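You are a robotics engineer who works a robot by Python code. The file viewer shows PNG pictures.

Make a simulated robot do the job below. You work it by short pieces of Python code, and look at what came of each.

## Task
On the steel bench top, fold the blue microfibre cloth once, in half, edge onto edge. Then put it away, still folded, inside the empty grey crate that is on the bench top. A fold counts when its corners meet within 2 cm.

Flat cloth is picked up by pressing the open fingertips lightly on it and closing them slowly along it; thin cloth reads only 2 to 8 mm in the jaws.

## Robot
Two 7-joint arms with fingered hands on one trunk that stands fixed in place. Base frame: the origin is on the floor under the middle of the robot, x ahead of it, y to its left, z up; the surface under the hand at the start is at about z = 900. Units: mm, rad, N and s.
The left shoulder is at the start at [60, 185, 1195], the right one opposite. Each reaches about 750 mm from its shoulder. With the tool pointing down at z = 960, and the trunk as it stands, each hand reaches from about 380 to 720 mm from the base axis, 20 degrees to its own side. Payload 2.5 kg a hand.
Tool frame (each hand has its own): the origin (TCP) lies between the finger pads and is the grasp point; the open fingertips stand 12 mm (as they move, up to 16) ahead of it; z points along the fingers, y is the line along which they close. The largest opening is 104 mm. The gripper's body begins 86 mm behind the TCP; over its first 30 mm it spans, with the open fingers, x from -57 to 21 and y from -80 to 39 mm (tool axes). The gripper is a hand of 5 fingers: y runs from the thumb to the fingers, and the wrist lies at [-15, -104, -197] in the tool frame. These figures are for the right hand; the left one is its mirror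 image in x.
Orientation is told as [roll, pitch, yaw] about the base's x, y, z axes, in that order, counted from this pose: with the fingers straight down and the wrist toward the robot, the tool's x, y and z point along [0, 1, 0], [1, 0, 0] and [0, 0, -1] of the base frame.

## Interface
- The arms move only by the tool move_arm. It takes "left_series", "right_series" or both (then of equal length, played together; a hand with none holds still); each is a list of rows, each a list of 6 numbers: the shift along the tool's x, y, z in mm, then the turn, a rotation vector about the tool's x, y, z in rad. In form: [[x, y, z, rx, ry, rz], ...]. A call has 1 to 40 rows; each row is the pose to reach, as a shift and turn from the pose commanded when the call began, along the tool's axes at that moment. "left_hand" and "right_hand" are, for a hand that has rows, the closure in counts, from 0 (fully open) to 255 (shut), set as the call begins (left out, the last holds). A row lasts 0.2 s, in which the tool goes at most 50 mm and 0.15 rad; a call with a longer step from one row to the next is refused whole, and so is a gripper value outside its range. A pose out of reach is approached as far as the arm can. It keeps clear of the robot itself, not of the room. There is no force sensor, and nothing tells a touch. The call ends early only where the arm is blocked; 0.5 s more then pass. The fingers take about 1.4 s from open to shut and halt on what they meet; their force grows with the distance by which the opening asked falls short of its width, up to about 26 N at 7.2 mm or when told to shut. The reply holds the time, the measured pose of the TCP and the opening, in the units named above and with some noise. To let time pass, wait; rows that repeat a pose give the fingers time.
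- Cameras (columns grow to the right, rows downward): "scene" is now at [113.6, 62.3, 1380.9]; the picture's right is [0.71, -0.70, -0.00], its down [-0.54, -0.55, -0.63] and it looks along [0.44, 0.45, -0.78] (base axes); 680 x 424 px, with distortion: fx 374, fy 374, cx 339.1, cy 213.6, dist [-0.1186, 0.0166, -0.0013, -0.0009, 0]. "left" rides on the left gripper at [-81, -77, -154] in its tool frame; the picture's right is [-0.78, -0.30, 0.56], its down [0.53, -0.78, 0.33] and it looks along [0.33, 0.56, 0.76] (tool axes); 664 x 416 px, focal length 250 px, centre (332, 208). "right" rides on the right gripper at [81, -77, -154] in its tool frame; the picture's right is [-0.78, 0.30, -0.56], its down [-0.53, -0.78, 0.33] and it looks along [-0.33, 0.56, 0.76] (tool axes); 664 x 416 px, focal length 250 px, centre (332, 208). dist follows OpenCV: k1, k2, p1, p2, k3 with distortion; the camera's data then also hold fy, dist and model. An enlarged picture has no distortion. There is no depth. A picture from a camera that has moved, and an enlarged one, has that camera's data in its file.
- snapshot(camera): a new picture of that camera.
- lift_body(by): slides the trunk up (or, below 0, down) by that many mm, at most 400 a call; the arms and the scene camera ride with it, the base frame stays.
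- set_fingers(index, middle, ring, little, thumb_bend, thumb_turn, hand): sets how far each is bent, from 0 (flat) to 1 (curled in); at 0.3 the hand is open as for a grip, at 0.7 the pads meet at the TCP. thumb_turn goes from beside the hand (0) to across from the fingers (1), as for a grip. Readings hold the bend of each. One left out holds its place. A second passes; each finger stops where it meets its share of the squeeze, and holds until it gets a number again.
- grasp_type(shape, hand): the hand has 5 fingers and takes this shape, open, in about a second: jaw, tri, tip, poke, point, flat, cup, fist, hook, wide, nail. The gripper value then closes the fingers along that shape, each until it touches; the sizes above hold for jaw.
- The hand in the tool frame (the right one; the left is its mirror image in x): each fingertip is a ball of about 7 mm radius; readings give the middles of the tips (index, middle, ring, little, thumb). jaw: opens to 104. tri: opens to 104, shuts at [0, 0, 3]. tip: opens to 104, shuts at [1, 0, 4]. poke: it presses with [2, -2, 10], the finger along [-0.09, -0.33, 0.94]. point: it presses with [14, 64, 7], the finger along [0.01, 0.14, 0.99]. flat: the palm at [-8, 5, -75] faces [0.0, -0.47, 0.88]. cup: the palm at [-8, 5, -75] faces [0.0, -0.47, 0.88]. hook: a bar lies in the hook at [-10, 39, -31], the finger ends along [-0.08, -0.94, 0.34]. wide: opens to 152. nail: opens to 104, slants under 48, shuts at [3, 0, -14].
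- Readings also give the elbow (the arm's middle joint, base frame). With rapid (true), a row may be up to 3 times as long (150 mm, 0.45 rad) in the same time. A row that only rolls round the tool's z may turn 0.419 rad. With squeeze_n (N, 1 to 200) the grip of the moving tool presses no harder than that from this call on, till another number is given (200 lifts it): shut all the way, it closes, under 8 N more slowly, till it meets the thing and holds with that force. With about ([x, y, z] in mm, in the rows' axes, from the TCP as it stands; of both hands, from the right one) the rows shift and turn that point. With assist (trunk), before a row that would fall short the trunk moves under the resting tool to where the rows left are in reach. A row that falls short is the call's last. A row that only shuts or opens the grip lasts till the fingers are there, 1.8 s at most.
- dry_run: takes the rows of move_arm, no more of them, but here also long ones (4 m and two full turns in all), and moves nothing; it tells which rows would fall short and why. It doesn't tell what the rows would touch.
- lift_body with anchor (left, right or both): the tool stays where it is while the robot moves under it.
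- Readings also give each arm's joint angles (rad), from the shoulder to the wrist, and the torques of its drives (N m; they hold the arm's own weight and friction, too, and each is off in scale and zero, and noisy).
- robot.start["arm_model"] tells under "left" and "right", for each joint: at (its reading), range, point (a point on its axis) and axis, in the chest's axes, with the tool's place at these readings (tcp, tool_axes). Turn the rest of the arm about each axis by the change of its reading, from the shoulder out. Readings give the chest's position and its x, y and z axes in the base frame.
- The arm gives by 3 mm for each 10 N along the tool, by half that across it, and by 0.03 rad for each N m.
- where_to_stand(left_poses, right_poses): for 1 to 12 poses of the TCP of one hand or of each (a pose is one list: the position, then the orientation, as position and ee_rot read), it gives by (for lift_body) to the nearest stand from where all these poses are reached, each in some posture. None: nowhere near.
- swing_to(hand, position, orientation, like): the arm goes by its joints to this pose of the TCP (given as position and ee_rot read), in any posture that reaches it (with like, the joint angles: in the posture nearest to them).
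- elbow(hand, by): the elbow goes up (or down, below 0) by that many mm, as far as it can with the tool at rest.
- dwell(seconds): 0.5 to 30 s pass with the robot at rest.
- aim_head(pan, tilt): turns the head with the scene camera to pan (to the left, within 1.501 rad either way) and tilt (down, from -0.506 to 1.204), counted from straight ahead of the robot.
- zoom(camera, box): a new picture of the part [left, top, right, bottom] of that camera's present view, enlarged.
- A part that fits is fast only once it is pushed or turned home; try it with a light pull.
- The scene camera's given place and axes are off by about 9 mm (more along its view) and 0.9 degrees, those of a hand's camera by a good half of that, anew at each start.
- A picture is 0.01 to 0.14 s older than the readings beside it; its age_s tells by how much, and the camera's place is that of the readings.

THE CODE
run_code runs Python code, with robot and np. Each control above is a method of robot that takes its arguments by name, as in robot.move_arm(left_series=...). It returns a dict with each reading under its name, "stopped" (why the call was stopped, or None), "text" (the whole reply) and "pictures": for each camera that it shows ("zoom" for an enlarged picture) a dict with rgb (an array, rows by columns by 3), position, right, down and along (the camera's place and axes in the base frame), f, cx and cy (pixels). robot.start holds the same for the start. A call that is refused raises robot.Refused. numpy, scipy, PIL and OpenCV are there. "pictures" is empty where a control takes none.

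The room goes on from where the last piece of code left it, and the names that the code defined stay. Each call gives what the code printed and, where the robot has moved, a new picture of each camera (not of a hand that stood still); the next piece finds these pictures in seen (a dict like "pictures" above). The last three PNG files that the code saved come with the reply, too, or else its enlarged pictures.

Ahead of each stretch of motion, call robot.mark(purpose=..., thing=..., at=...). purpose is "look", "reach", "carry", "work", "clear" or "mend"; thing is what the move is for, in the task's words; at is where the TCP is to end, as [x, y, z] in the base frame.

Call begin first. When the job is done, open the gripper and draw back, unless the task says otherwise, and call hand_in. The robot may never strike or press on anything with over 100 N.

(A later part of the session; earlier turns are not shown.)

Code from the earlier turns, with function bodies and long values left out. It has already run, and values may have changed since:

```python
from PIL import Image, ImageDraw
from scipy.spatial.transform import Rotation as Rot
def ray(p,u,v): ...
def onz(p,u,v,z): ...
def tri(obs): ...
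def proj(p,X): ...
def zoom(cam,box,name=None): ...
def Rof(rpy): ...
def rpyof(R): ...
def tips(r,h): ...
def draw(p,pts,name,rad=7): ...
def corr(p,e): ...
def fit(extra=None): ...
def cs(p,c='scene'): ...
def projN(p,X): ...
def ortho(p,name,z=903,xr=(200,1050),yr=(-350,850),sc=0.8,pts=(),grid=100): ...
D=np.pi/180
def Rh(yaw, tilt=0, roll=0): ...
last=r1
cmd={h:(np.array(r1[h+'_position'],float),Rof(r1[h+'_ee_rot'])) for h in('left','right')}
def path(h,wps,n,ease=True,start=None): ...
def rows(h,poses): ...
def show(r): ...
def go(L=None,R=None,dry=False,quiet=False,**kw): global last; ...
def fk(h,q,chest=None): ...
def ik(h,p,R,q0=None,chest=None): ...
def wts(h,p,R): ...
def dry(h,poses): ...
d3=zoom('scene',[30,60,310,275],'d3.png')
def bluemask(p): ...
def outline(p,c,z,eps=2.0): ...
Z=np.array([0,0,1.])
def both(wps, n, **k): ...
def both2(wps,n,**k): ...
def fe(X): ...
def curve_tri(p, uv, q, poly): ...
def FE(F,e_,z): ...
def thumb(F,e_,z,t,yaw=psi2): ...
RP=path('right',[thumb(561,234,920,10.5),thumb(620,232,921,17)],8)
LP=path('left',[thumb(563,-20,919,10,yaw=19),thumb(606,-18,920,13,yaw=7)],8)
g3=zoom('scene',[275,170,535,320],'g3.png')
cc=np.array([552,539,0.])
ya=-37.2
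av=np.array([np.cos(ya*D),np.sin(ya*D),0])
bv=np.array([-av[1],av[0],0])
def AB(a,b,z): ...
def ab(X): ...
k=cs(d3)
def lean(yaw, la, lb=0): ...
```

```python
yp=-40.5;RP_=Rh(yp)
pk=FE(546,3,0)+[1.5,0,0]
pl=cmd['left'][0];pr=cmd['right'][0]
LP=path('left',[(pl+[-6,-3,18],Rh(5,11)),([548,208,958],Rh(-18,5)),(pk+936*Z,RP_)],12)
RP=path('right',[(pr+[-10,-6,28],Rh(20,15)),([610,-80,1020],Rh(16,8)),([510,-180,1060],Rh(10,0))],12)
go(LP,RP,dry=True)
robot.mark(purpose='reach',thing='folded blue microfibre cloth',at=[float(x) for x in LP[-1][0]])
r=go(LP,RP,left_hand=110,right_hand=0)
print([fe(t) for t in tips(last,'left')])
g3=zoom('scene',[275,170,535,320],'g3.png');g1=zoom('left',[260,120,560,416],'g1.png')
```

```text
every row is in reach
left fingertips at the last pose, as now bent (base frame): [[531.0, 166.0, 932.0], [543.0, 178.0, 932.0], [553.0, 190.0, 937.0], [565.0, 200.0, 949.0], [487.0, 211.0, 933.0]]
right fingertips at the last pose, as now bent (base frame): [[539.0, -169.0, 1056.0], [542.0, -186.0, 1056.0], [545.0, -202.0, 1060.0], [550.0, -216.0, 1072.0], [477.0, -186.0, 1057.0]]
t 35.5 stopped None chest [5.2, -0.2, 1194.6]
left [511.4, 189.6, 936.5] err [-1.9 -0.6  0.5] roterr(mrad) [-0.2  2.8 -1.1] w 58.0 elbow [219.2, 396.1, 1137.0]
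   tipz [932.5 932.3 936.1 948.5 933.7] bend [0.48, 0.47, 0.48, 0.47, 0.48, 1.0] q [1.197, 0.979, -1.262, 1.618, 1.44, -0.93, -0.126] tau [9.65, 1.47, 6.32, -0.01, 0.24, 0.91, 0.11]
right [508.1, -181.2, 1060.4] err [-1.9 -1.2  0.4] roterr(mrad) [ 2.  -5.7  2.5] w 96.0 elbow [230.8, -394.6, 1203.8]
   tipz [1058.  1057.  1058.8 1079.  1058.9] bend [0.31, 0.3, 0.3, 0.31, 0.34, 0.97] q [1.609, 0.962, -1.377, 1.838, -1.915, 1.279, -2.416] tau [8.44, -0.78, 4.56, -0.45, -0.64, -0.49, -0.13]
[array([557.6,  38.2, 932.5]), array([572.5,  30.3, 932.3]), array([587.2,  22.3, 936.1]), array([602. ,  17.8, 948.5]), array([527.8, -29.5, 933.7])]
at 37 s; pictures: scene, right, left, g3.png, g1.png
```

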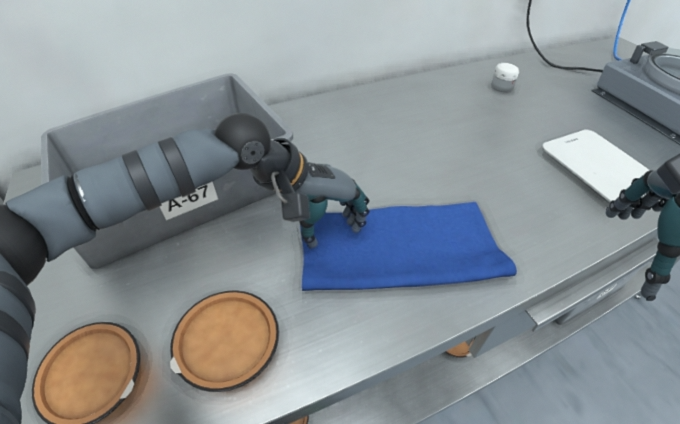

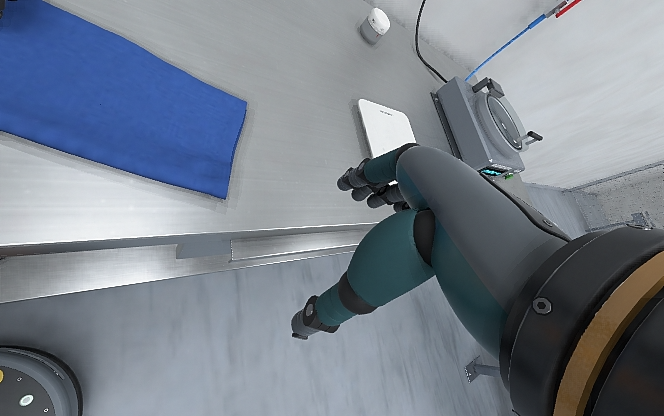

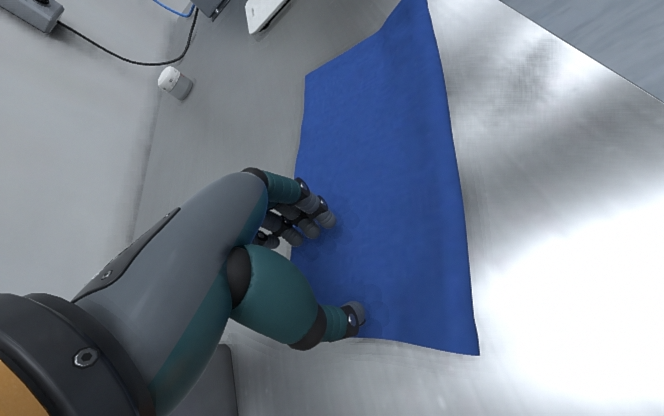

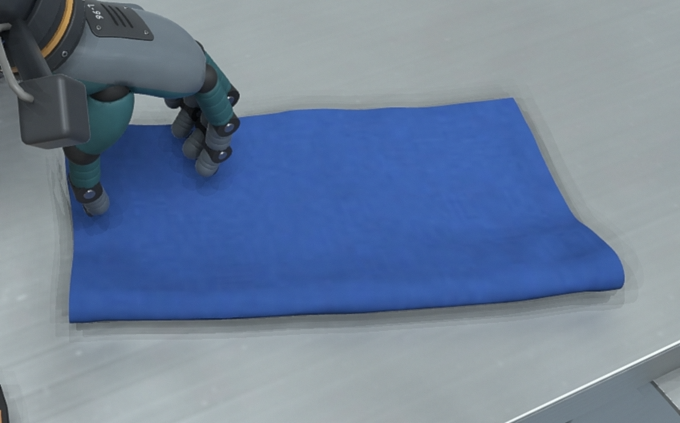

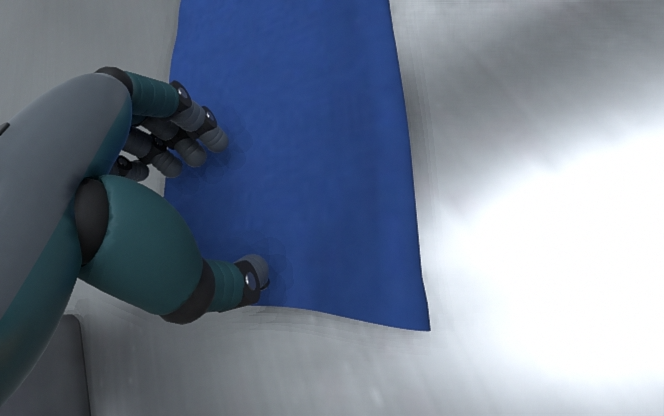

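```python
h2=zoom('right',[205,85,275,205],'h2.png')
h1=zoom('scene',[455,190,505,225],'h1.png')
pk=FE(542,3,0)+[1.5,0.5,0]
robot.mark(purpose='reach',thing='folded blue microfibre cloth',at=[float(x) for x in pk+914.5*Z])
r=go(path('left',[(pk+923*Z,RP_),(pk+914.5*Z,RP_)],4))
```

```text
t 41.1 stopped None chest [4.4, 0.2, 1193.9]
left [508.6, 189.1, 917.9] err [-1.  -0.2  3.4] roterr(mrad) [-1.5  1.3 -1.1] w 58.2 elbow [213.5, 401.4, 1128.7]
   tipz [914.  913.7 917.5 930.  914.9] bend [0.48, 0.48, 0.48, 0.47, 0.48, 1.0] q [1.15, 0.979, -1.272, 1.62, 1.414, -0.881, -0.126] tau [8.28, 0.85, 4.95, -0.33, 0.06, 0.6, 0.06]
right [508.1, -181.6, 1060.2] err [-1.9 -1.6  0.2] roterr(mrad) [ 2.8 -4.6  4.5] w 96.0 elbow [233.0, -395.5, 1201.8]
   tipz [1057.7 1056.8 1058.5 1078.7 1058.8] bend [0.31, 0.3, 0.3, 0.31, 0.34, 0.97] q [1.607, 0.962, -1.379, 1.836, -1.916, 1.278, -2.416] tau [8.46, -0.75, 4.43, -0.36, -0.61, -0.51, -0.12]
at 41 s; pictures: scene, left, h2.png, h1.png
```

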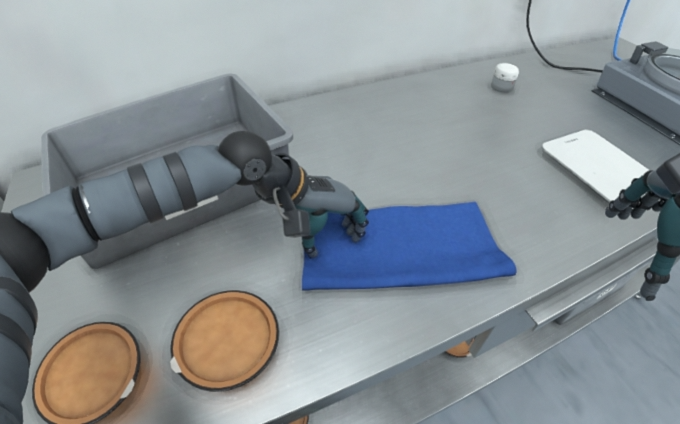

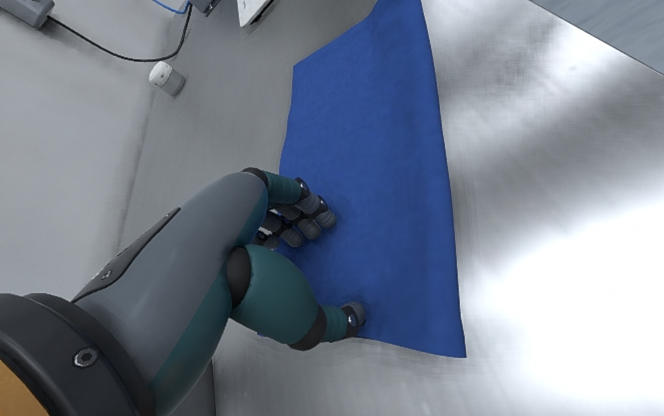

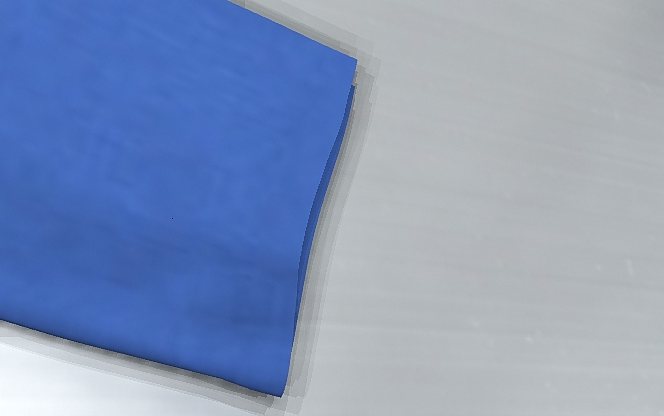

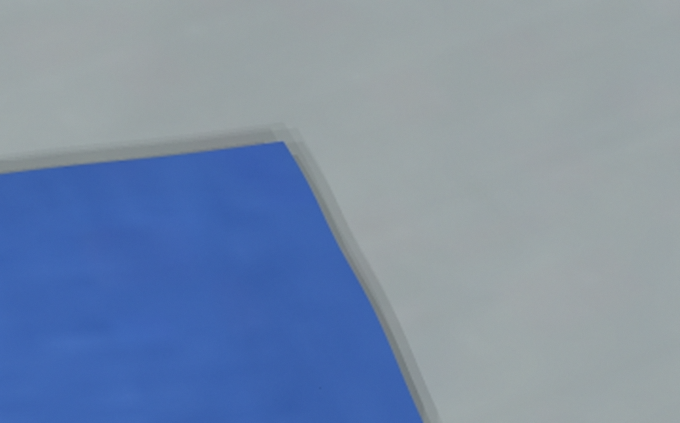

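```python
k=cs(h2,'right');A_=onz(k,357,60,910);B_=onz(k,355,86,906);print(fe(A_),fe(B_),np.linalg.norm(A_-B_),fe(onz(cs(h1),284,141,910)))
robot.mark(purpose='reach',thing='folded blue microfibre cloth',at=[float(x) for x in cmd['left'][0]])
r=go([cmd['left']]*12,left_hand=255,squeeze_n=7)
print(r['left_fingertips'])
g3=zoom('scene',[275,180,435,310],'g3.png');g1=zoom('left',[260,170,500,380],'g1.png')
```

```text
[645.5 253.9 910. ] [635.4 257.5 906. ] 11.436052464058404 [644.7 257.2 910. ]
t 45.0 stopped None chest [4.3, -0.2, 1193.8]
left [509.4, 188.9, 918.0] err [-0.2 -0.4  3.5] roterr(mrad) [-1.3 -1.5  1.9] w 0.3 elbow [212.8, 398.7, 1129.7]
   tipz [913.3 913.3 917.9 930.8 914.5] bend [0.68, 0.7, 0.72, 0.72, 0.69, 1.0] q [1.152, 0.979, -1.271, 1.616, 1.415, -0.881, -0.131] tau [7.16, 1.63, 3.67, -0.05, -0.01, 0.14, 0.1]
right [508.4, -181.3, 1059.7] err [-1.6 -1.3 -0.3] roterr(mrad) [ 2.8 -4.6  4.5] w 96.0 elbow [233.0, -395.5, 1201.8]
   tipz [1057.2 1056.3 1058.  1078.2 1058.3] bend [0.31, 0.3, 0.3, 0.31, 0.34, 0.97] q [1.606, 0.96, -1.379, 1.836, -1.918, 1.278, -2.414] tau [8.85, -0.13, 4.79, 0.08, -0.58, -0.44, -0.07]
[[-7.6, 6.1, 4.7], [11.5, 6.1, 4.7], [28.2, -0.7, 0.1], [43.4, 2.5, -12.8], [0.2, -18.0, 3.5]]
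at 46 s; pictures: scene, left, g3.png, g1.png
```

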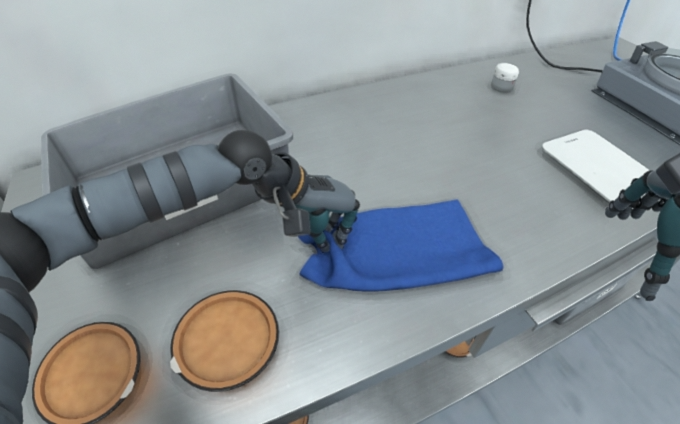

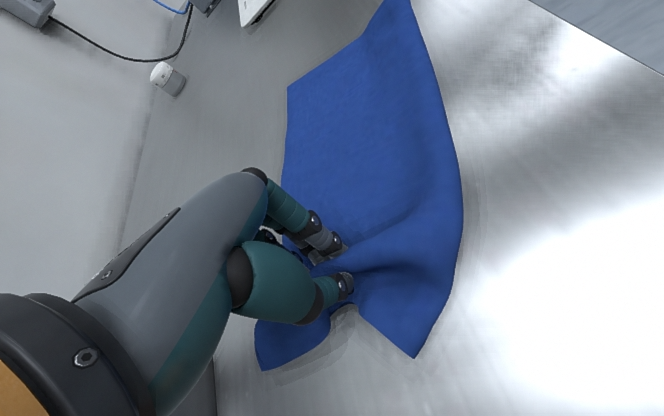

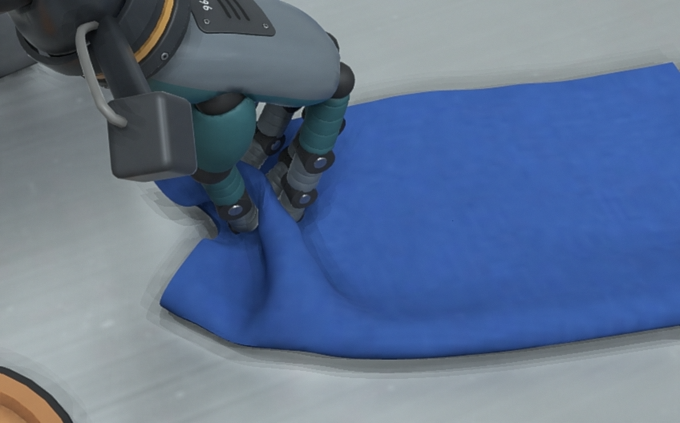

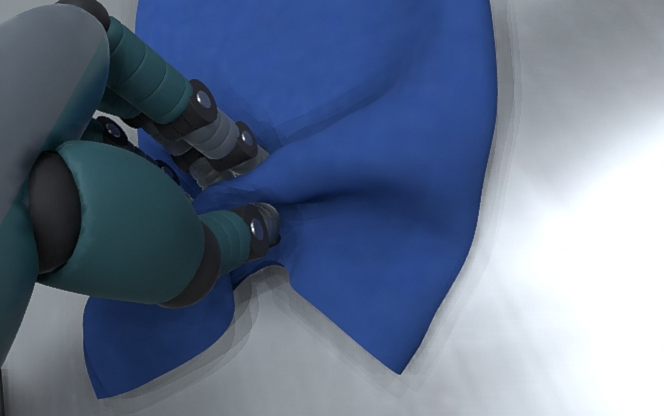

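```python
p0=cmd['left'][0].copy();p0[2]=0
uv_=np.array([np.cos(-65.5*D),np.sin(-65.5*D),0])
LP=path('left',[(p0+935*Z,RP_),(p0+12*uv_+1000*Z,Rh(-45,0,7)),(p0+25*uv_+1075*Z,Rh(-49,0,15))],12)
robot.mark(purpose='carry',thing='folded blue microfibre cloth',at=[float(x) for x in LP[-1][0]])
r=go(LP,left_hand=255,squeeze_n=14)
print(r['left_fingertips'])
g3=zoom('scene',[260,130,500,320],'g3.png');g1=zoom('left',[200,120,540,416],'g1.png')
```

```text
t 49.7 stopped None chest [4.2, 0.5, 1194.9]
left [518.3, 167.9, 1074.9] err [-1.6  1.4 -0.1] roterr(mrad) [0.4 4.1 0.2] w 0.3 elbow [238.0, 385.5, 1195.1]
   tipz [1068.1 1073.  1082.  1098.4 1070.9] bend [0.67, 0.7, 0.72, 0.72, 0.7, 1.0] q [1.522, 0.915, -1.223, 1.749, 1.389, -1.222, -0.105] tau [10.51, -0.04, 6.27, -1.4, -0.18, 0.85, 0.1]
right [508.4, -181.0, 1059.7] err [-1.6 -1.  -0.3] roterr(mrad) [ 2.8 -4.6  4.5] w 96.0 elbow [231.4, -395.0, 1206.6]
   tipz [1057.2 1056.3 1058.  1078.2 1058.3] bend [0.31, 0.3, 0.3, 0.31, 0.34, 0.97] q [1.604, 0.962, -1.381, 1.841, -1.922, 1.276, -2.41] tau [8.56, -0.26, 4.7, -0.37, -0.55, -0.49, -0.15]
[[-7.1, 4.7, 5.1], [11.8, 4.8, 5.1], [28.2, -0.7, 0.1], [43.4, 2.5, -12.8], [-0.2, -13.6, 4.1]]
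at 51 s; pictures: scene, left, g3.png, g1.png
```

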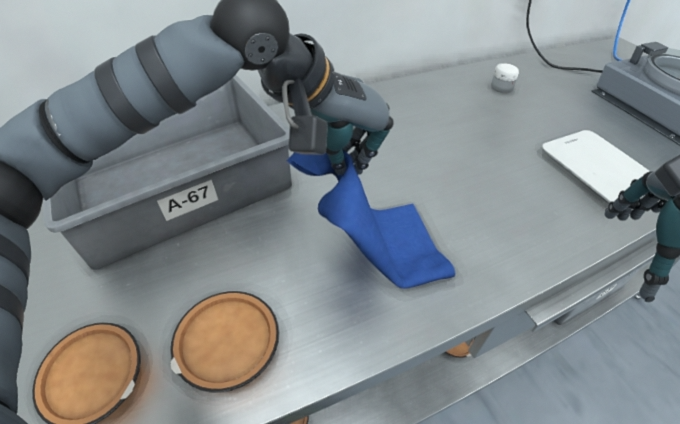

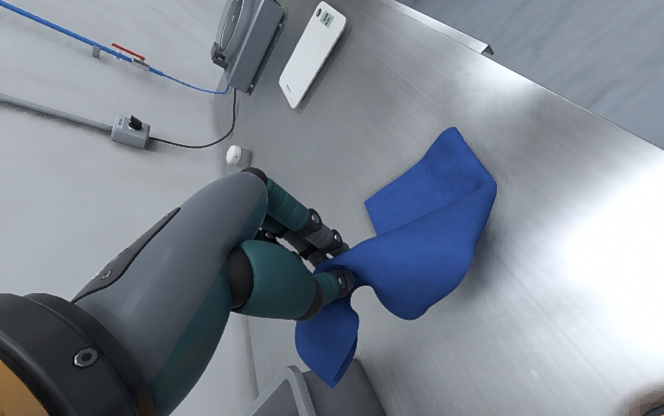

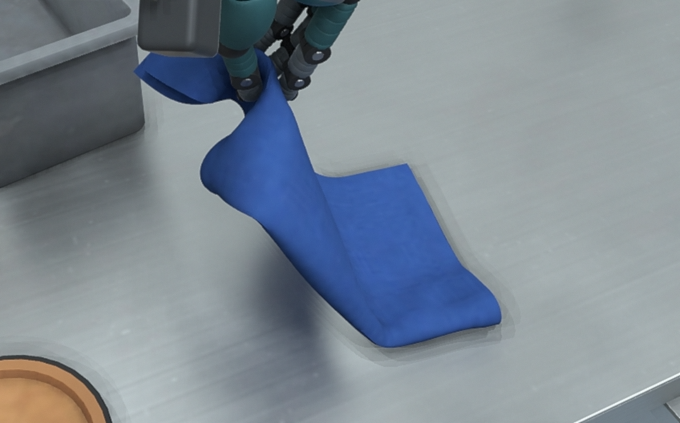

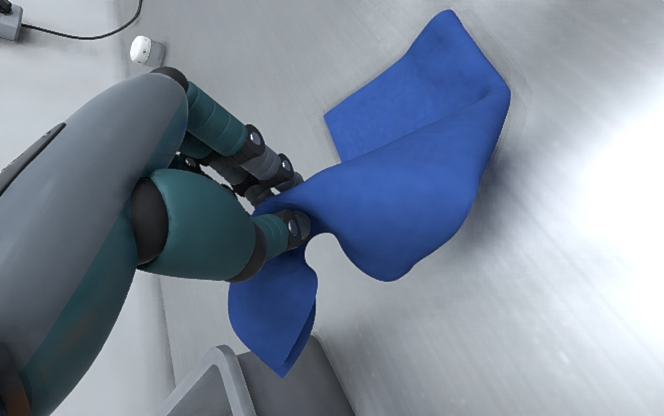

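```python
print(ab(cmd['left'][0]))
W1=[(AB(185,-310,1200),Rh(-47,0,22)),(AB(140,-255,1300),Rh(-42,0,30))]
W2=[(AB(80,-150,1308),Rh(-38,0,38)),(AB(60,-50,1302),Rh(-35,0,45)),(AB(150,-30,1200),Rh(-32,3,42))]
W3=[(AB(165,-30,1165),Rh(-32,3,42)),(AB(90,-30,1105),Rh(-29,0,32)),(AB(0,-32,1020),Rh(-22,0,18)),(AB(-100,-35,925),lean(-12,5,4))]
LP=path('left',W1,12);LP2=path('left',W2,14,start=LP[-1]);LP3=path('left',W3,14,start=LP2[-1])
go(LP+LP2+LP3,dry=True)
q=None
for p,R in (LP+LP2+LP3)[::3]+[LP3[-1]]:
    q,er,pts=ik('left',p,R,q);print(ab(p),round(er,1),np.round(q,2).tolist(),'cam',ab(p+R@np.array([-81,-77,-154.])))
Image.fromarray(robot.snapshot(camera='right')['pictures']['right']['rgb']).save('h1.png')
```

```text
[ 199.7 -316.1 1075. ]
every row is in reach
left fingertips at the last pose, as now bent (base frame): [[453.0, 564.0, 920.0], [457.0, 583.0, 922.0], [456.0, 599.0, 929.0], [461.0, 612.0, 943.0], [436.0, 575.0, 923.0]]
[ 198.9 -316.5 1086.2] 0.0 [1.54, 0.9, -1.22, 1.72, 1.39, -1.24, -0.12] cam [  99.4 -417.9 1212.8]
[ 192.4 -315.4 1148.3] 0.0 [1.68, 0.87, -1.18, 1.7, 1.42, -1.38, -0.11] cam [  93.4 -425.5 1267.7]
[ 179.8 -304.5 1222.5] 0.0 [1.86, 0.81, -1.15, 1.59, 1.44, -1.53, -0.15] cam [  83.1 -427.2 1331.1]
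[ 152.8 -271.5 1280.2] 0.0 [1.99, 0.8, -1.14, 1.45, 1.42, -1.63, -0.28] cam [  61.5 -407.2 1377.5]
[ 132.4 -244.6 1301.6] 0.0 [2.04, 0.83, -1.14, 1.38, 1.39, -1.65, -0.37] cam [  44.3 -386.8 1392.4]
[  96.4 -183.9 1307.2] 0.0 [2.05, 0.91, -1.15, 1.3, 1.34, -1.61, -0.55] cam [  13.9 -336.3 1385.8]
[  57.6  -83.4 1305.8] 0.0 [2.04, 0.94, -1.17, 1.01, 1.26, -1.45, -0.88] cam [ -16.7 -248.  1365.9]
[  85.4  -33.8 1279.1] 0.0 [1.98, 0.83, -1.19, 0.75, 1.23, -1.25, -0.99] cam [  17.1 -203.2 1332.4]
[ 137.3  -27.7 1213.9] 0.0 [1.81, 0.78, -1.21, 0.76, 1.21, -1.08, -0.86] cam [  71.9 -197.4 1269.6]
[ 164.8  -30.  1168.2] 0.0 [1.71, 0.76, -1.23, 0.8, 1.18, -0.98, -0.77] cam [  99.9 -199.8 1224.3]
[  98.   -29.9 1111.1] 0.0 [1.6, 0.95, -1.21, 0.94, 1.3, -1.05, -0.75] cam [  42.2 -191.  1195.7]
[  16.4  -31.6 1035.7] 0.0 [1.43, 1.16, -1.19, 0.98, 1.52, -1.03, -0.76] cam [ -27.3 -176.3 1151.3]
[-56.5 -33.6 966.4] 0.0 [1.23, 1.26, -1.17, 0.88, 1.75, -0.98, -0.84] cam [ -86.6 -161.7 1103.8]
[-100.  -35.  925.] 0.0 [1.11, 1.26, -1.15, 0.72, 1.91, -0.99, -0.95] cam [-122.3 -151.6 1073.7]
[-100.  -35.  925.] 0.0 [1.11, 1.26, -1.15, 0.72, 1.91, -0.99, -0.95] cam [-122.3 -151.6 1073.7]
at 55 s; pictures: scene, h1.png
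```

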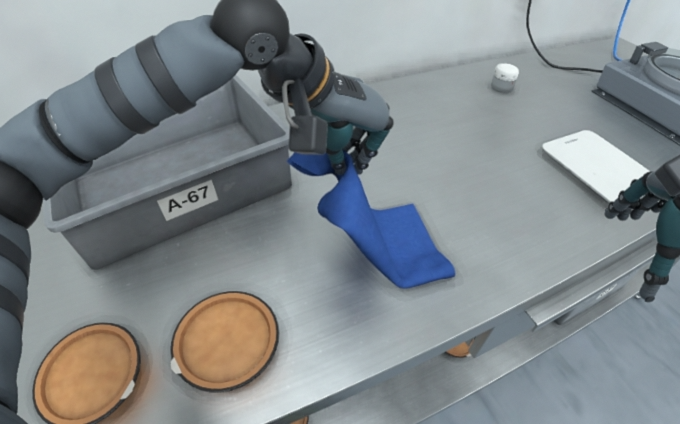

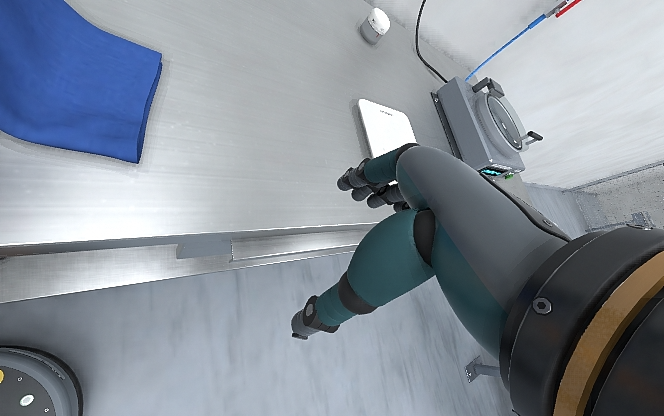

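```python
robot.mark(purpose='carry',thing='folded blue microfibre cloth',at=[float(x) for x in LP[-1][0]])
r=go(LP)
g3=zoom('scene',[140,0,440,230],'g3.png');g1=zoom('left',[220,160,560,416],'g1.png')
```

```text
t 58.7 stopped None chest [4.2, 0.7, 1195.0]
left [507.4, 251.6, 1299.4] err [-1.9  0.4 -0.6] roterr(mrad) [ 5.3 -0.7  3. ] w 0.3 elbow [236.5, 369.6, 1291.0]
   tipz [1291.4 1300.9 1313.5 1332.3 1296.2] bend [0.68, 0.7, 0.72, 0.72, 0.7, 1.0] q [2.033, 0.812, -1.117, 1.419, 1.395, -1.674, -0.325] tau [10.14, -1.67, 4.57, -1.86, -0.51, 0.84, 0.21]
right [508.6, -180.9, 1059.7] err [-1.4 -0.9 -0.3] roterr(mrad) [ 2.8 -4.6  4.5] w 96.0 elbow [231.4, -395.0, 1206.6]
   tipz [1057.2 1056.3 1058.  1078.2 1058.3] bend [0.31, 0.3, 0.3, 0.31, 0.34, 0.97] q [1.604, 0.962, -1.381, 1.84, -1.922, 1.274, -2.41] tau [8.76, -0.58, 4.76, -0.08, -0.57, -0.46, -0.12]
at 60 s; pictures: scene, left, g3.png, g1.png
```

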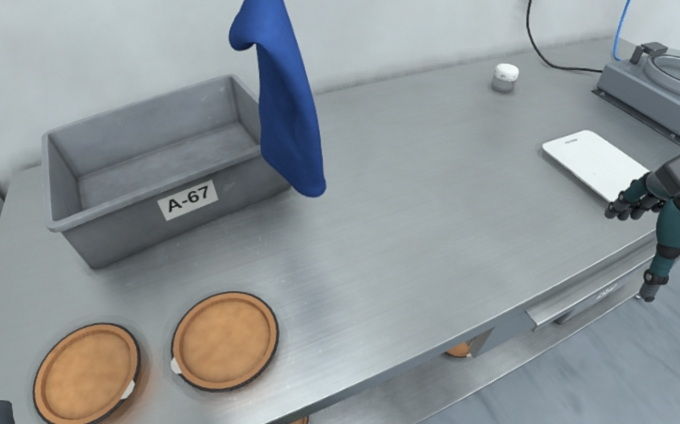

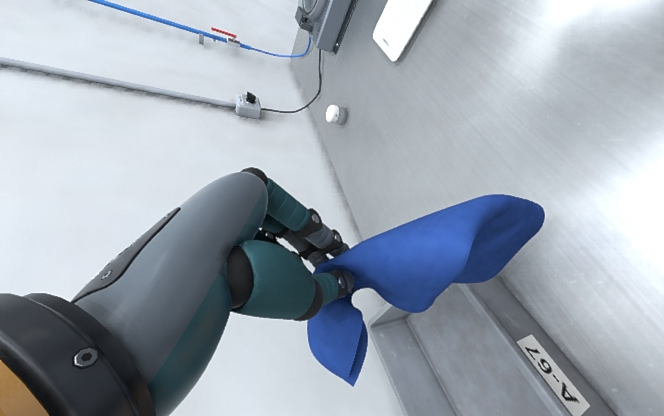

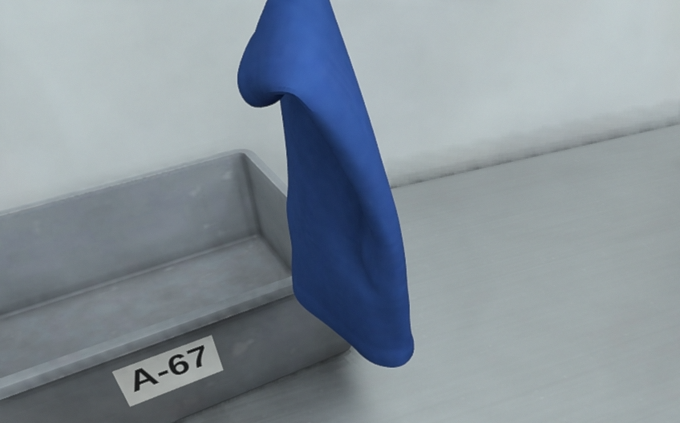

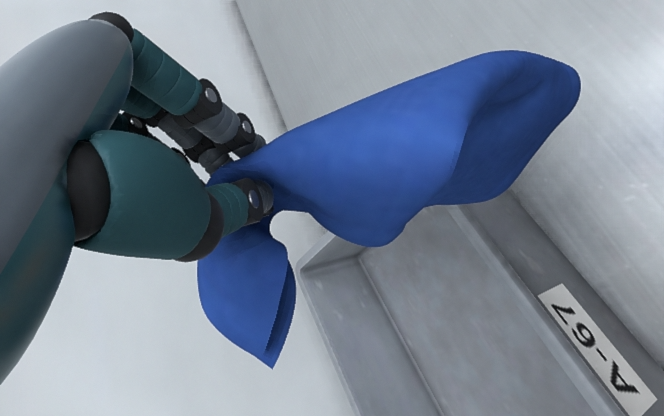

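```python
m1=zoom('scene',[220,60,360,220],'m1.png');m2=zoom('left',[420,170,570,310],'m2.png')
k=cs(g3);kl=cs(g1,'left')
for n_,a_,b_ in [('fold bottom',(400,364),(579,80)),('open bottom',(296,298),(498,198)),('fold ear',(245,95),(390,243))]:
    X,er=tri([(k,*a_),(kl,*b_)]);print(n_,ab(X),er)
print(ab(last['left_position']))
```

```text
fold bottom [ 156.3 -301.6 1027.7] [2.5, 2.5]
open bottom [ 117.1 -199.1 1044. ] [0.6, 0.6]
fold ear [  96.1 -245.8 1230.5] [1.0, 1.0]
[ 138.2 -255.9 1299.4]
at 63 s; pictures: m1.png, m2.png
```

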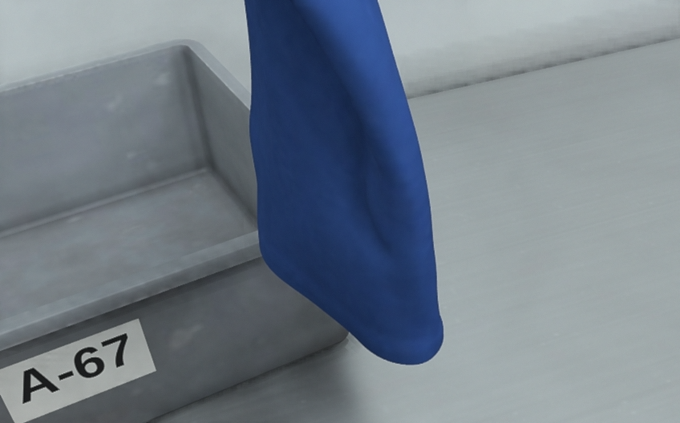

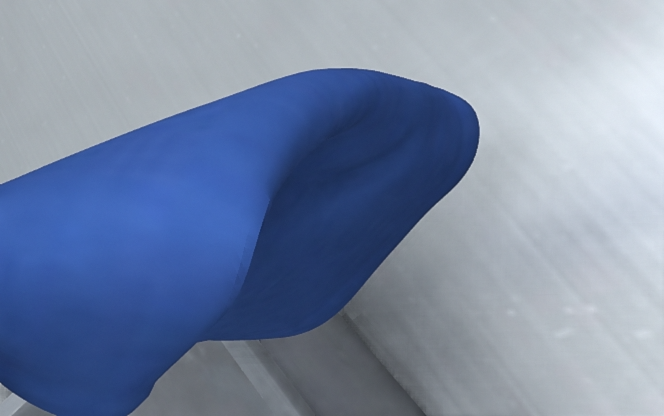

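```python
W2=[(AB(108,-205,1320),Rh(-42,0,35)),(AB(72,-130,1320),Rh(-41,0,41)),(AB(62,-68,1312),Rh(-40,0,46)),(AB(100,-48,1270),Rh(-40,0,45)),(AB(148,-45,1210),Rh(-40,0,42))]
LP2=path('left',W2,20)
W3=[(AB(160,-45,1172),Rh(-40,0,42)),(AB(90,-40,1108),Rh(-34,0,30)),(AB(0,-36,1020),Rh(-23,0,17)),(AB(-100,-33,925),lean(-12,5,4))]
LP3=path('left',W3,14,start=LP2[-1])
go(LP2+LP3,dry=True)
q=None
for p,R in (LP2+LP3)[::3]:
    q,er,pts=ik('left',p,R,q);print(ab(p),round(er,1),np.round(q,2).tolist())
```

```text
every row is in reach
left fingertips at the last pose, as now bent (base frame): [[454.0, 566.0, 920.0], [458.0, 584.0, 922.0], [457.0, 600.0, 929.0], [462.0, 613.0, 943.0], [436.0, 577.0, 923.0]]
[ 135.9 -249.2 1303.5] 0.0 [2.03, 0.81, -1.12, 1.38, 1.39, -1.66, -0.37]
[ 115.4 -217.4 1318.4] 0.0 [2.06, 0.84, -1.12, 1.3, 1.37, -1.66, -0.5]
[  87.6 -166.9 1320. ] 0.0 [2.06, 0.92, -1.12, 1.23, 1.33, -1.6, -0.68]
[  62.1  -99.7 1318.3] 0.0 [2.05, 0.94, -1.13, 1.05, 1.29, -1.48, -0.92]
[  80.8  -56.7 1294. ] 0.0 [1.98, 0.89, -1.15, 0.88, 1.27, -1.33, -1.04]
[ 117.9  -43.6 1248. ] 0.0 [1.88, 0.82, -1.16, 0.8, 1.28, -1.21, -1.04]
[ 143.2  -44.1 1216.3] 0.0 [1.81, 0.78, -1.16, 0.77, 1.28, -1.15, -1.01]
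[ 159.8  -45.  1176.6] 0.0 [1.71, 0.79, -1.17, 0.83, 1.27, -1.07, -0.95]
[  97.5  -40.5 1114.3] 0.0 [1.6, 0.96, -1.15, 0.92, 1.38, -1.11, -0.88]
[  17.1  -36.6 1036.6] 0.0 [1.41, 1.16, -1.15, 0.97, 1.54, -1.06, -0.8]
[-56.  -34.1 966.5] 0.0 [1.22, 1.25, -1.14, 0.87, 1.75, -1.0, -0.86]
[-100.  -33.  925.] 0.0 [1.1, 1.24, -1.12, 0.7, 1.89, -1.0, -0.96]
at 65 s; pictures: scene
```

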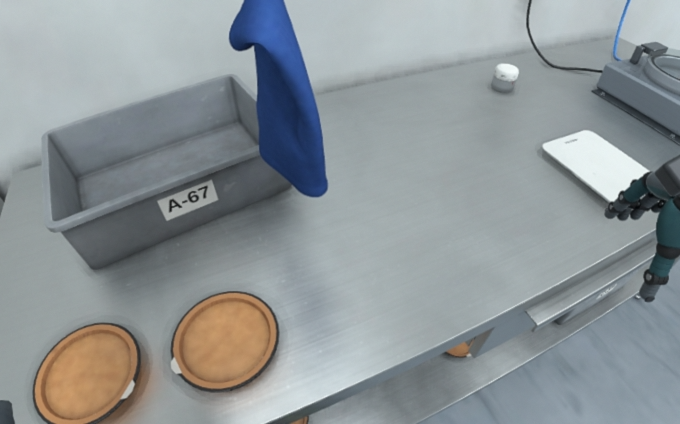

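```python
robot.mark(purpose='carry',thing='folded blue microfibre cloth into the grey crate',at=[float(x) for x in LP2[-1][0]])
r=go(LP2)
g3=zoom('scene',[130,0,330,190],'g3.png');g1=zoom('left',[260,170,600,416],'g1.png')
```

```text
t 70.6 stopped None chest [5.6, -0.0, 1194.5]
left [641.0, 414.0, 1211.0] err [-1.7  0.3  1. ] roterr(mrad) [ 1.6 -2.7  3.1] w 0.3 elbow [250.9, 366.6, 1249.8]
   tipz [1202.5 1215.1 1229.9 1249.6 1208.2] bend [0.68, 0.7, 0.72, 0.72, 0.7, 1.0] q [1.799, 0.801, -1.175, 0.833, 1.276, -1.148, -0.963] tau [11.62, -0.8, 4.06, 1.11, 0.08, 1.12, 0.21]
right [509.9, -180.4, 1060.4] err [-0.1 -0.4  0.4] roterr(mrad) [ 2.8 -4.6  4.5] w 96.0 elbow [231.4, -395.0, 1206.6]
   tipz [1057.9 1057.  1058.7 1078.9 1059. ] bend [0.31, 0.3, 0.3, 0.31, 0.34, 0.97] q [1.604, 0.963, -1.379, 1.843, -1.92, 1.276, -2.41] tau [8.37, 0.02, 4.38, 0.04, -0.67, -0.56, -0.08]
at 72 s; pictures: scene, left, g3.png, g1.png
```

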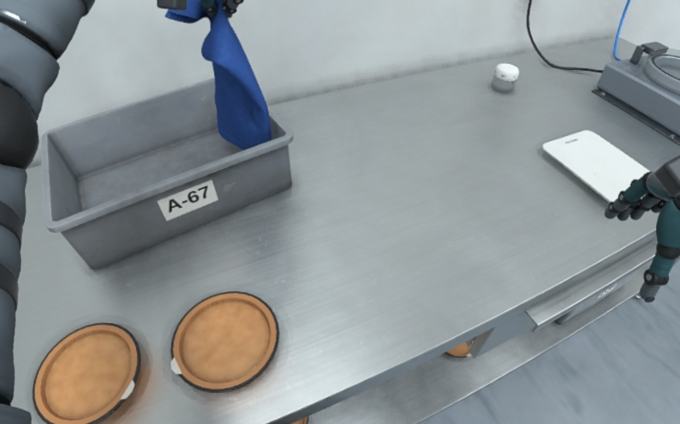

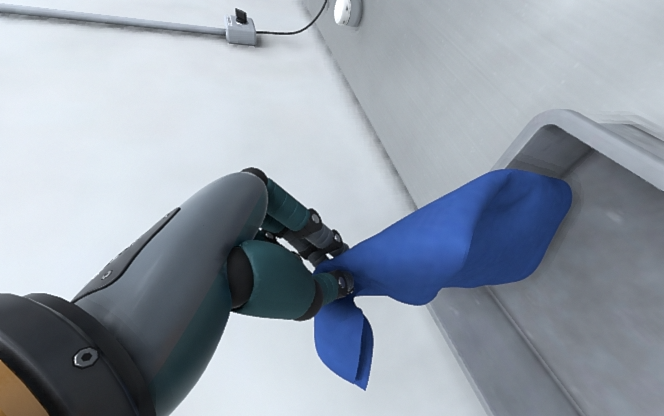

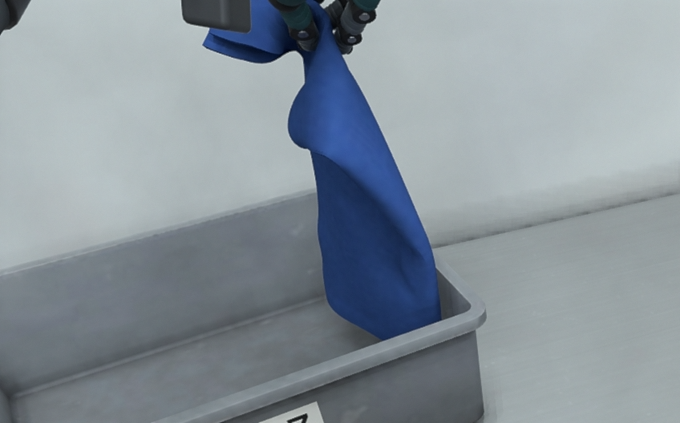

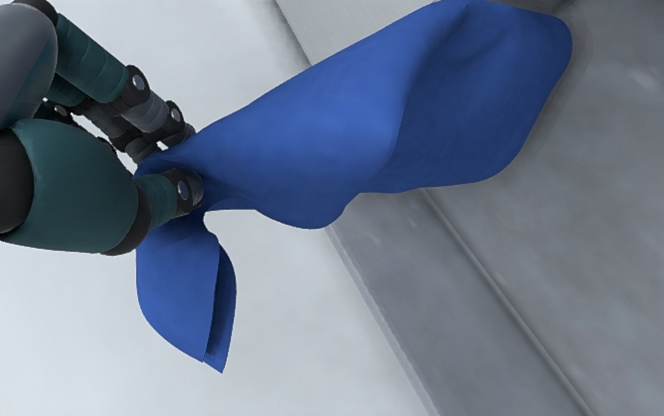

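```python
k=cs(g3);kl=cs(g1,'left')
X,er=tri([(k,330,305),(kl,505,172)]);print('open bottom',ab(X),er,'fold bottom',ab(onz(kl,571,38,940)))
W3=[(AB(158,-45,1186),Rh(-40,0,42)),(AB(153,-45,1168),Rh(-40,0,41)),(AB(128,-44,1147),Rh(-38,0,37)),(AB(83,-43,1109),Rh(-33,0,28)),(AB(0,-45,1029),Rh(-21,0,12))]
LP3=path('left',W3,18)
go(LP3,dry=True)
robot.mark(purpose='carry',thing='folded blue microfibre cloth into the grey crate',at=[float(x) for x in LP3[-1][0]])
r=go(LP3)
g3=zoom('scene',[60,40,310,220],'g3.png');g1=zoom('left',[220,90,600,416],'g1.png')
```

```text
open bottom [106.5   1.1 980. ] [2.7, 2.7] fold bottom [157.5 -68.8 940. ]
every row is in reach
left fingertips at the last pose, as now bent (base frame): [[526.0, 496.0, 1024.0], [532.0, 513.0, 1028.0], [533.0, 529.0, 1036.0], [539.0, 539.0, 1052.0], [509.0, 509.0, 1026.0]]
t 79.0 stopped None chest [4.2, 0.7, 1195.0]
left [523.1, 503.9, 1030.8] err [-1.7  0.7  1.8] roterr(mrad) [ 4.6 -0.7  2.5] w 0.3 elbow [174.9, 430.0, 1180.6]
   tipz [1024.3 1028.3 1036.7 1052.5 1027. ] bend [0.68, 0.7, 0.72, 0.72, 0.7, 1.0] q [1.354, 1.199, -1.065, 0.981, 1.571, -1.141, -0.726] tau [9.11, 1.1, 5.3, 0.17, 0.49, 0.79, 0.13]
right [509.7, -180.0, 1060.2] err [-0.3  0.   0.2] roterr(mrad) [ 0.9 -4.9  4.5] w 96.0 elbow [231.4, -395.0, 1206.6]
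   tipz [1057.7 1056.8 1058.6 1078.8 1058.8] bend [0.31, 0.3, 0.3, 0.31, 0.34, 0.97] q [1.604, 0.962, -1.381, 1.84, -1.922, 1.274, -2.412] tau [8.75, -0.58, 4.79, -0.39, -0.59, -0.49, -0.12]
at 80 s; pictures: scene, left, g3.png, g1.png
```

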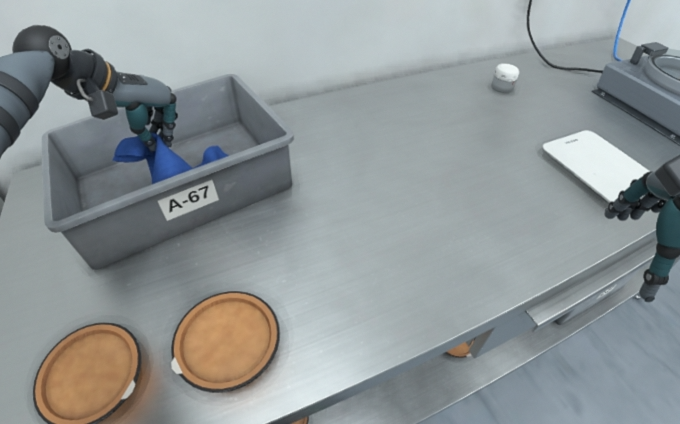

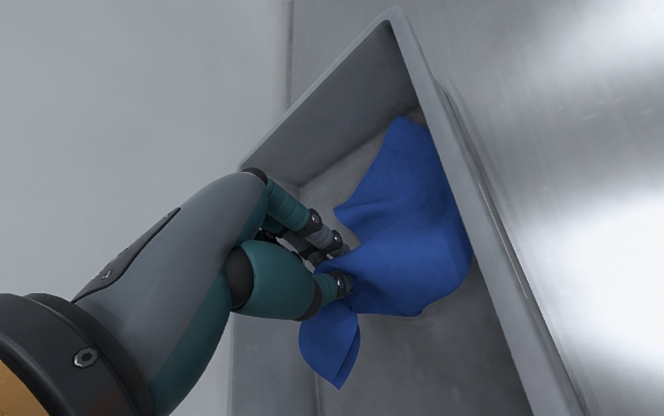

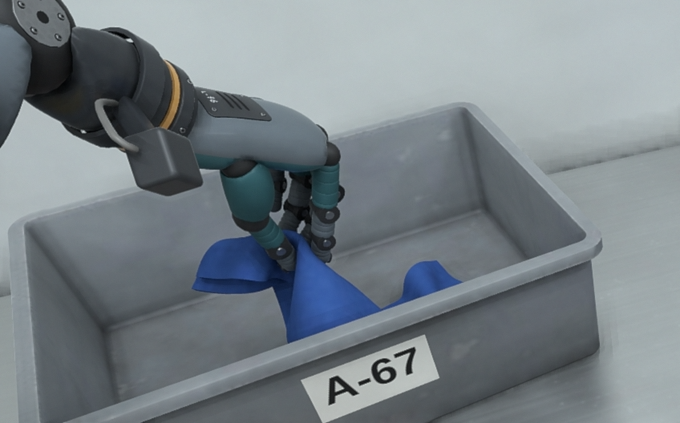

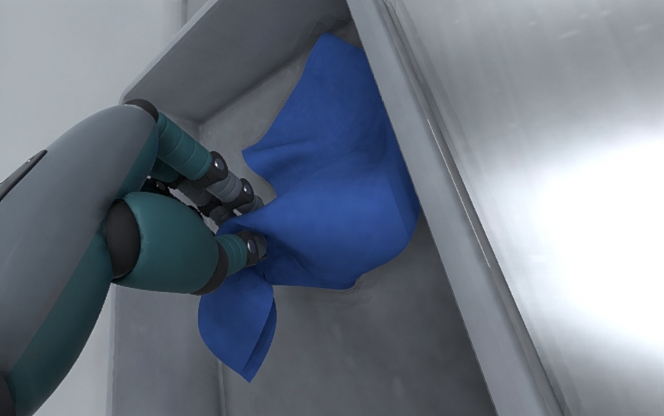

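```python
def bright(p,name,g=0.6):
    a=(p['rgb']/255.)**g;Image.fromarray((np.clip(a,0,1)*255).astype('u1')).save(name)
m1=zoom('left',[305,100,485,290]);bright(m1,'m1.png')
m2=zoom('scene',[140,120,250,190]);bright(m2,'m2.png')
kl=cs(g1,'left');k=cs(g3)
for uv in [(326,33),(300,80),(270,128),(242,152),(277,195),(365,52),(415,225),(355,285)]:
    print(uv,[ab(onz(kl,*uv,zz)) for zz in (910,930)])
for uv in [(415,264),(435,261),(462,281),(400,298),(383,307)]:
    print('scene',uv,[ab(onz(k,*uv,zz)) for zz in (910,930)])
```

```text
(326, 33) [array([186.4, -76.9, 910. ]), array([168.6, -84.6, 930. ])]
(300, 80) [array([153. , -36.8, 910. ]), array([137.8, -47.7, 930. ])]
(270, 128) [array([118.4,  11.7, 910. ]), array([105.9,  -2.9, 930. ])]
(242, 152) [array([107.5,  57.5, 910. ]), array([ 95.9,  39.2, 930. ])]
(277, 195) [array([ 43.9,  17.3, 910. ]), array([ 37.3,   2.2, 930. ])]
(365, 52) [array([ 141.7, -105.9,  910. ]), array([ 127.3, -111.3,  930. ])]
(415, 225) [array([-11.5, -99.9, 910. ]), array([ -13.8, -105.8,  930. ])]
(355, 285) [array([-46.2, -43.5, 910. ]), array([-45.7, -53.8, 930. ])]
scene (415, 264) [array([ 86.5,  74.1, 910. ]), array([ 82.3,  43.8, 930. ])]
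scene (435, 261) [array([105. ,  68.4, 910. ]), array([100. ,  38.3, 930. ])]
scene (462, 281) [array([116.4,  22.3, 910. ]), array([110.9,  -5.8, 930. ])]
scene (400, 298) [array([ 57.4,  28.3, 910. ]), array([ 54.5,  -0.1, 930. ])]
scene (383, 307) [array([ 39.8,  23.4, 910. ]), array([ 37.6,  -4.7, 930. ])]
at 83 s; pictures: m1.png, m2.png
```

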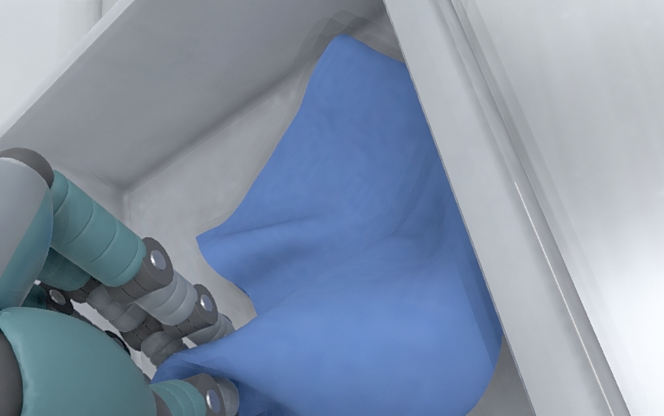

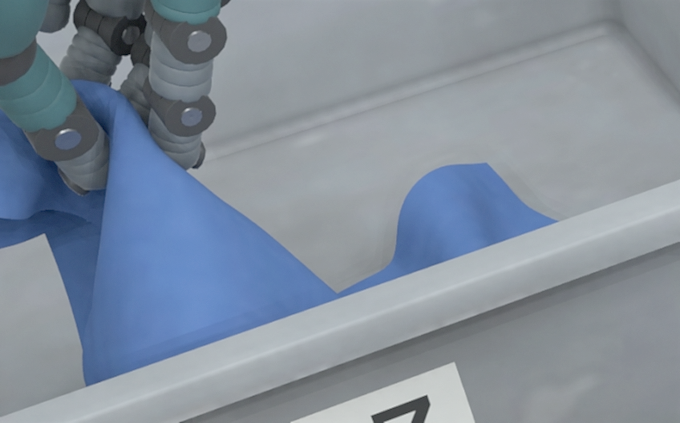

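```python
W4=[(AB(70,-45,1105),Rh(-36,0,26)),(AB(130,-43,1158),Rh(-51,0,37)),(AB(163,-40,1168),Rh(-58,0,41))]
LP4=path('left',W4,14)
go(LP4,dry=True)
q=None
for p,R in LP4[1::3]:
    q,er,pts=ik('left',p,R,q);print(ab(p),round(er,1),np.round(q,2).tolist(),'cam',ab(p+R@np.array([-81,-77,-154.])))
```

```text
every row is in reach
left fingertips at the last pose, as now bent (base frame): [[657.0, 403.0, 1161.0], [669.0, 410.0, 1173.0], [674.0, 419.0, 1187.0], [677.0, 419.0, 1207.0], [651.0, 423.0, 1167.0]]
[  14.2  -45.2 1045.5] 0.0 [1.41, 1.14, -1.07, 0.93, 1.54, -1.16, -0.79] cam [ -34.5 -177.4 1173.4]
[  51.   -45.2 1085.9] 0.0 [1.51, 1.05, -1.07, 0.92, 1.48, -1.19, -0.89] cam [ -13.9 -185.  1197.6]
[  93.7  -44.5 1129.6] 0.0 [1.62, 0.94, -1.07, 0.83, 1.46, -1.2, -1.09] cam [   3.9 -185.3 1220.8]
[ 133.4  -42.8 1159.5] 0.0 [1.69, 0.8, -1.04, 0.64, 1.49, -1.19, -1.36] cam [  19.1 -176.2 1232.4]
[ 163.  -40. 1168.] 0.0 [1.77, 0.63, -1.01, 0.32, 1.53, -1.18, -1.65] cam [  33.4 -164.3 1231.1]
at 85 s; pictures: scene
```

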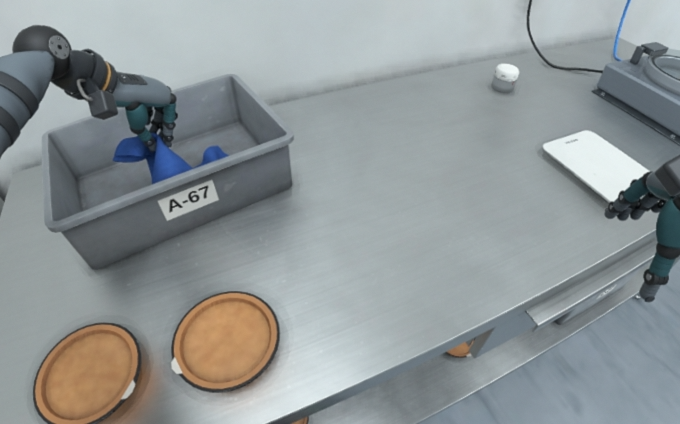

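```python
W4=[(AB(70,-45,1105),Rh(-36,0,26)),(AB(128,-43,1160),Rh(-51,0,38)),(AB(161,-41,1172),Rh(-58,0,44))]
LP4=path('left',W4,14)
robot.mark(purpose='mend',thing='folded blue microfibre cloth in the grey crate',at=[float(x) for x in LP4[-1][0]])
r=go(LP4)
m2=zoom('scene',[160,10,310,170]);bright(m2,'m2.png',0.75);m1=zoom('left',[330,130,630,380]);bright(m1,'m1.png',0.75)
```

```text
t 89.8 stopped None chest [5.5, 1.9, 1193.5]
left [654.2, 409.5, 1173.5] err [-1.3  0.5  1.5] roterr(mrad) [-0.3 -1.4  0.3] w 0.3 elbow [256.4, 368.3, 1225.4]
   tipz [1165.  1177.8 1193.  1212.9 1170.2] bend [0.67, 0.69, 0.72, 0.72, 0.7, 1.0] q [1.688, 0.794, -1.038, 0.674, 1.536, -1.133, -1.482] tau [11.93, -0.35, 3.78, 1.8, 0.8, 1.07, 0.17]
right [509.8, -180.4, 1060.1] err [-0.2 -0.4  0.1] roterr(mrad) [ 0.9 -4.9  4.5] w 96.0 elbow [229.9, -395.9, 1204.8]
   tipz [1057.6 1056.7 1058.5 1078.7 1058.7] bend [0.31, 0.3, 0.3, 0.31, 0.34, 0.97] q [1.607, 0.962, -1.377, 1.841, -1.918, 1.279, -2.412] tau [8.65, -0.61, 4.77, -0.25, -0.61, -0.47, -0.12]
at 91 s; pictures: scene, left, m2.png, m1.png
```

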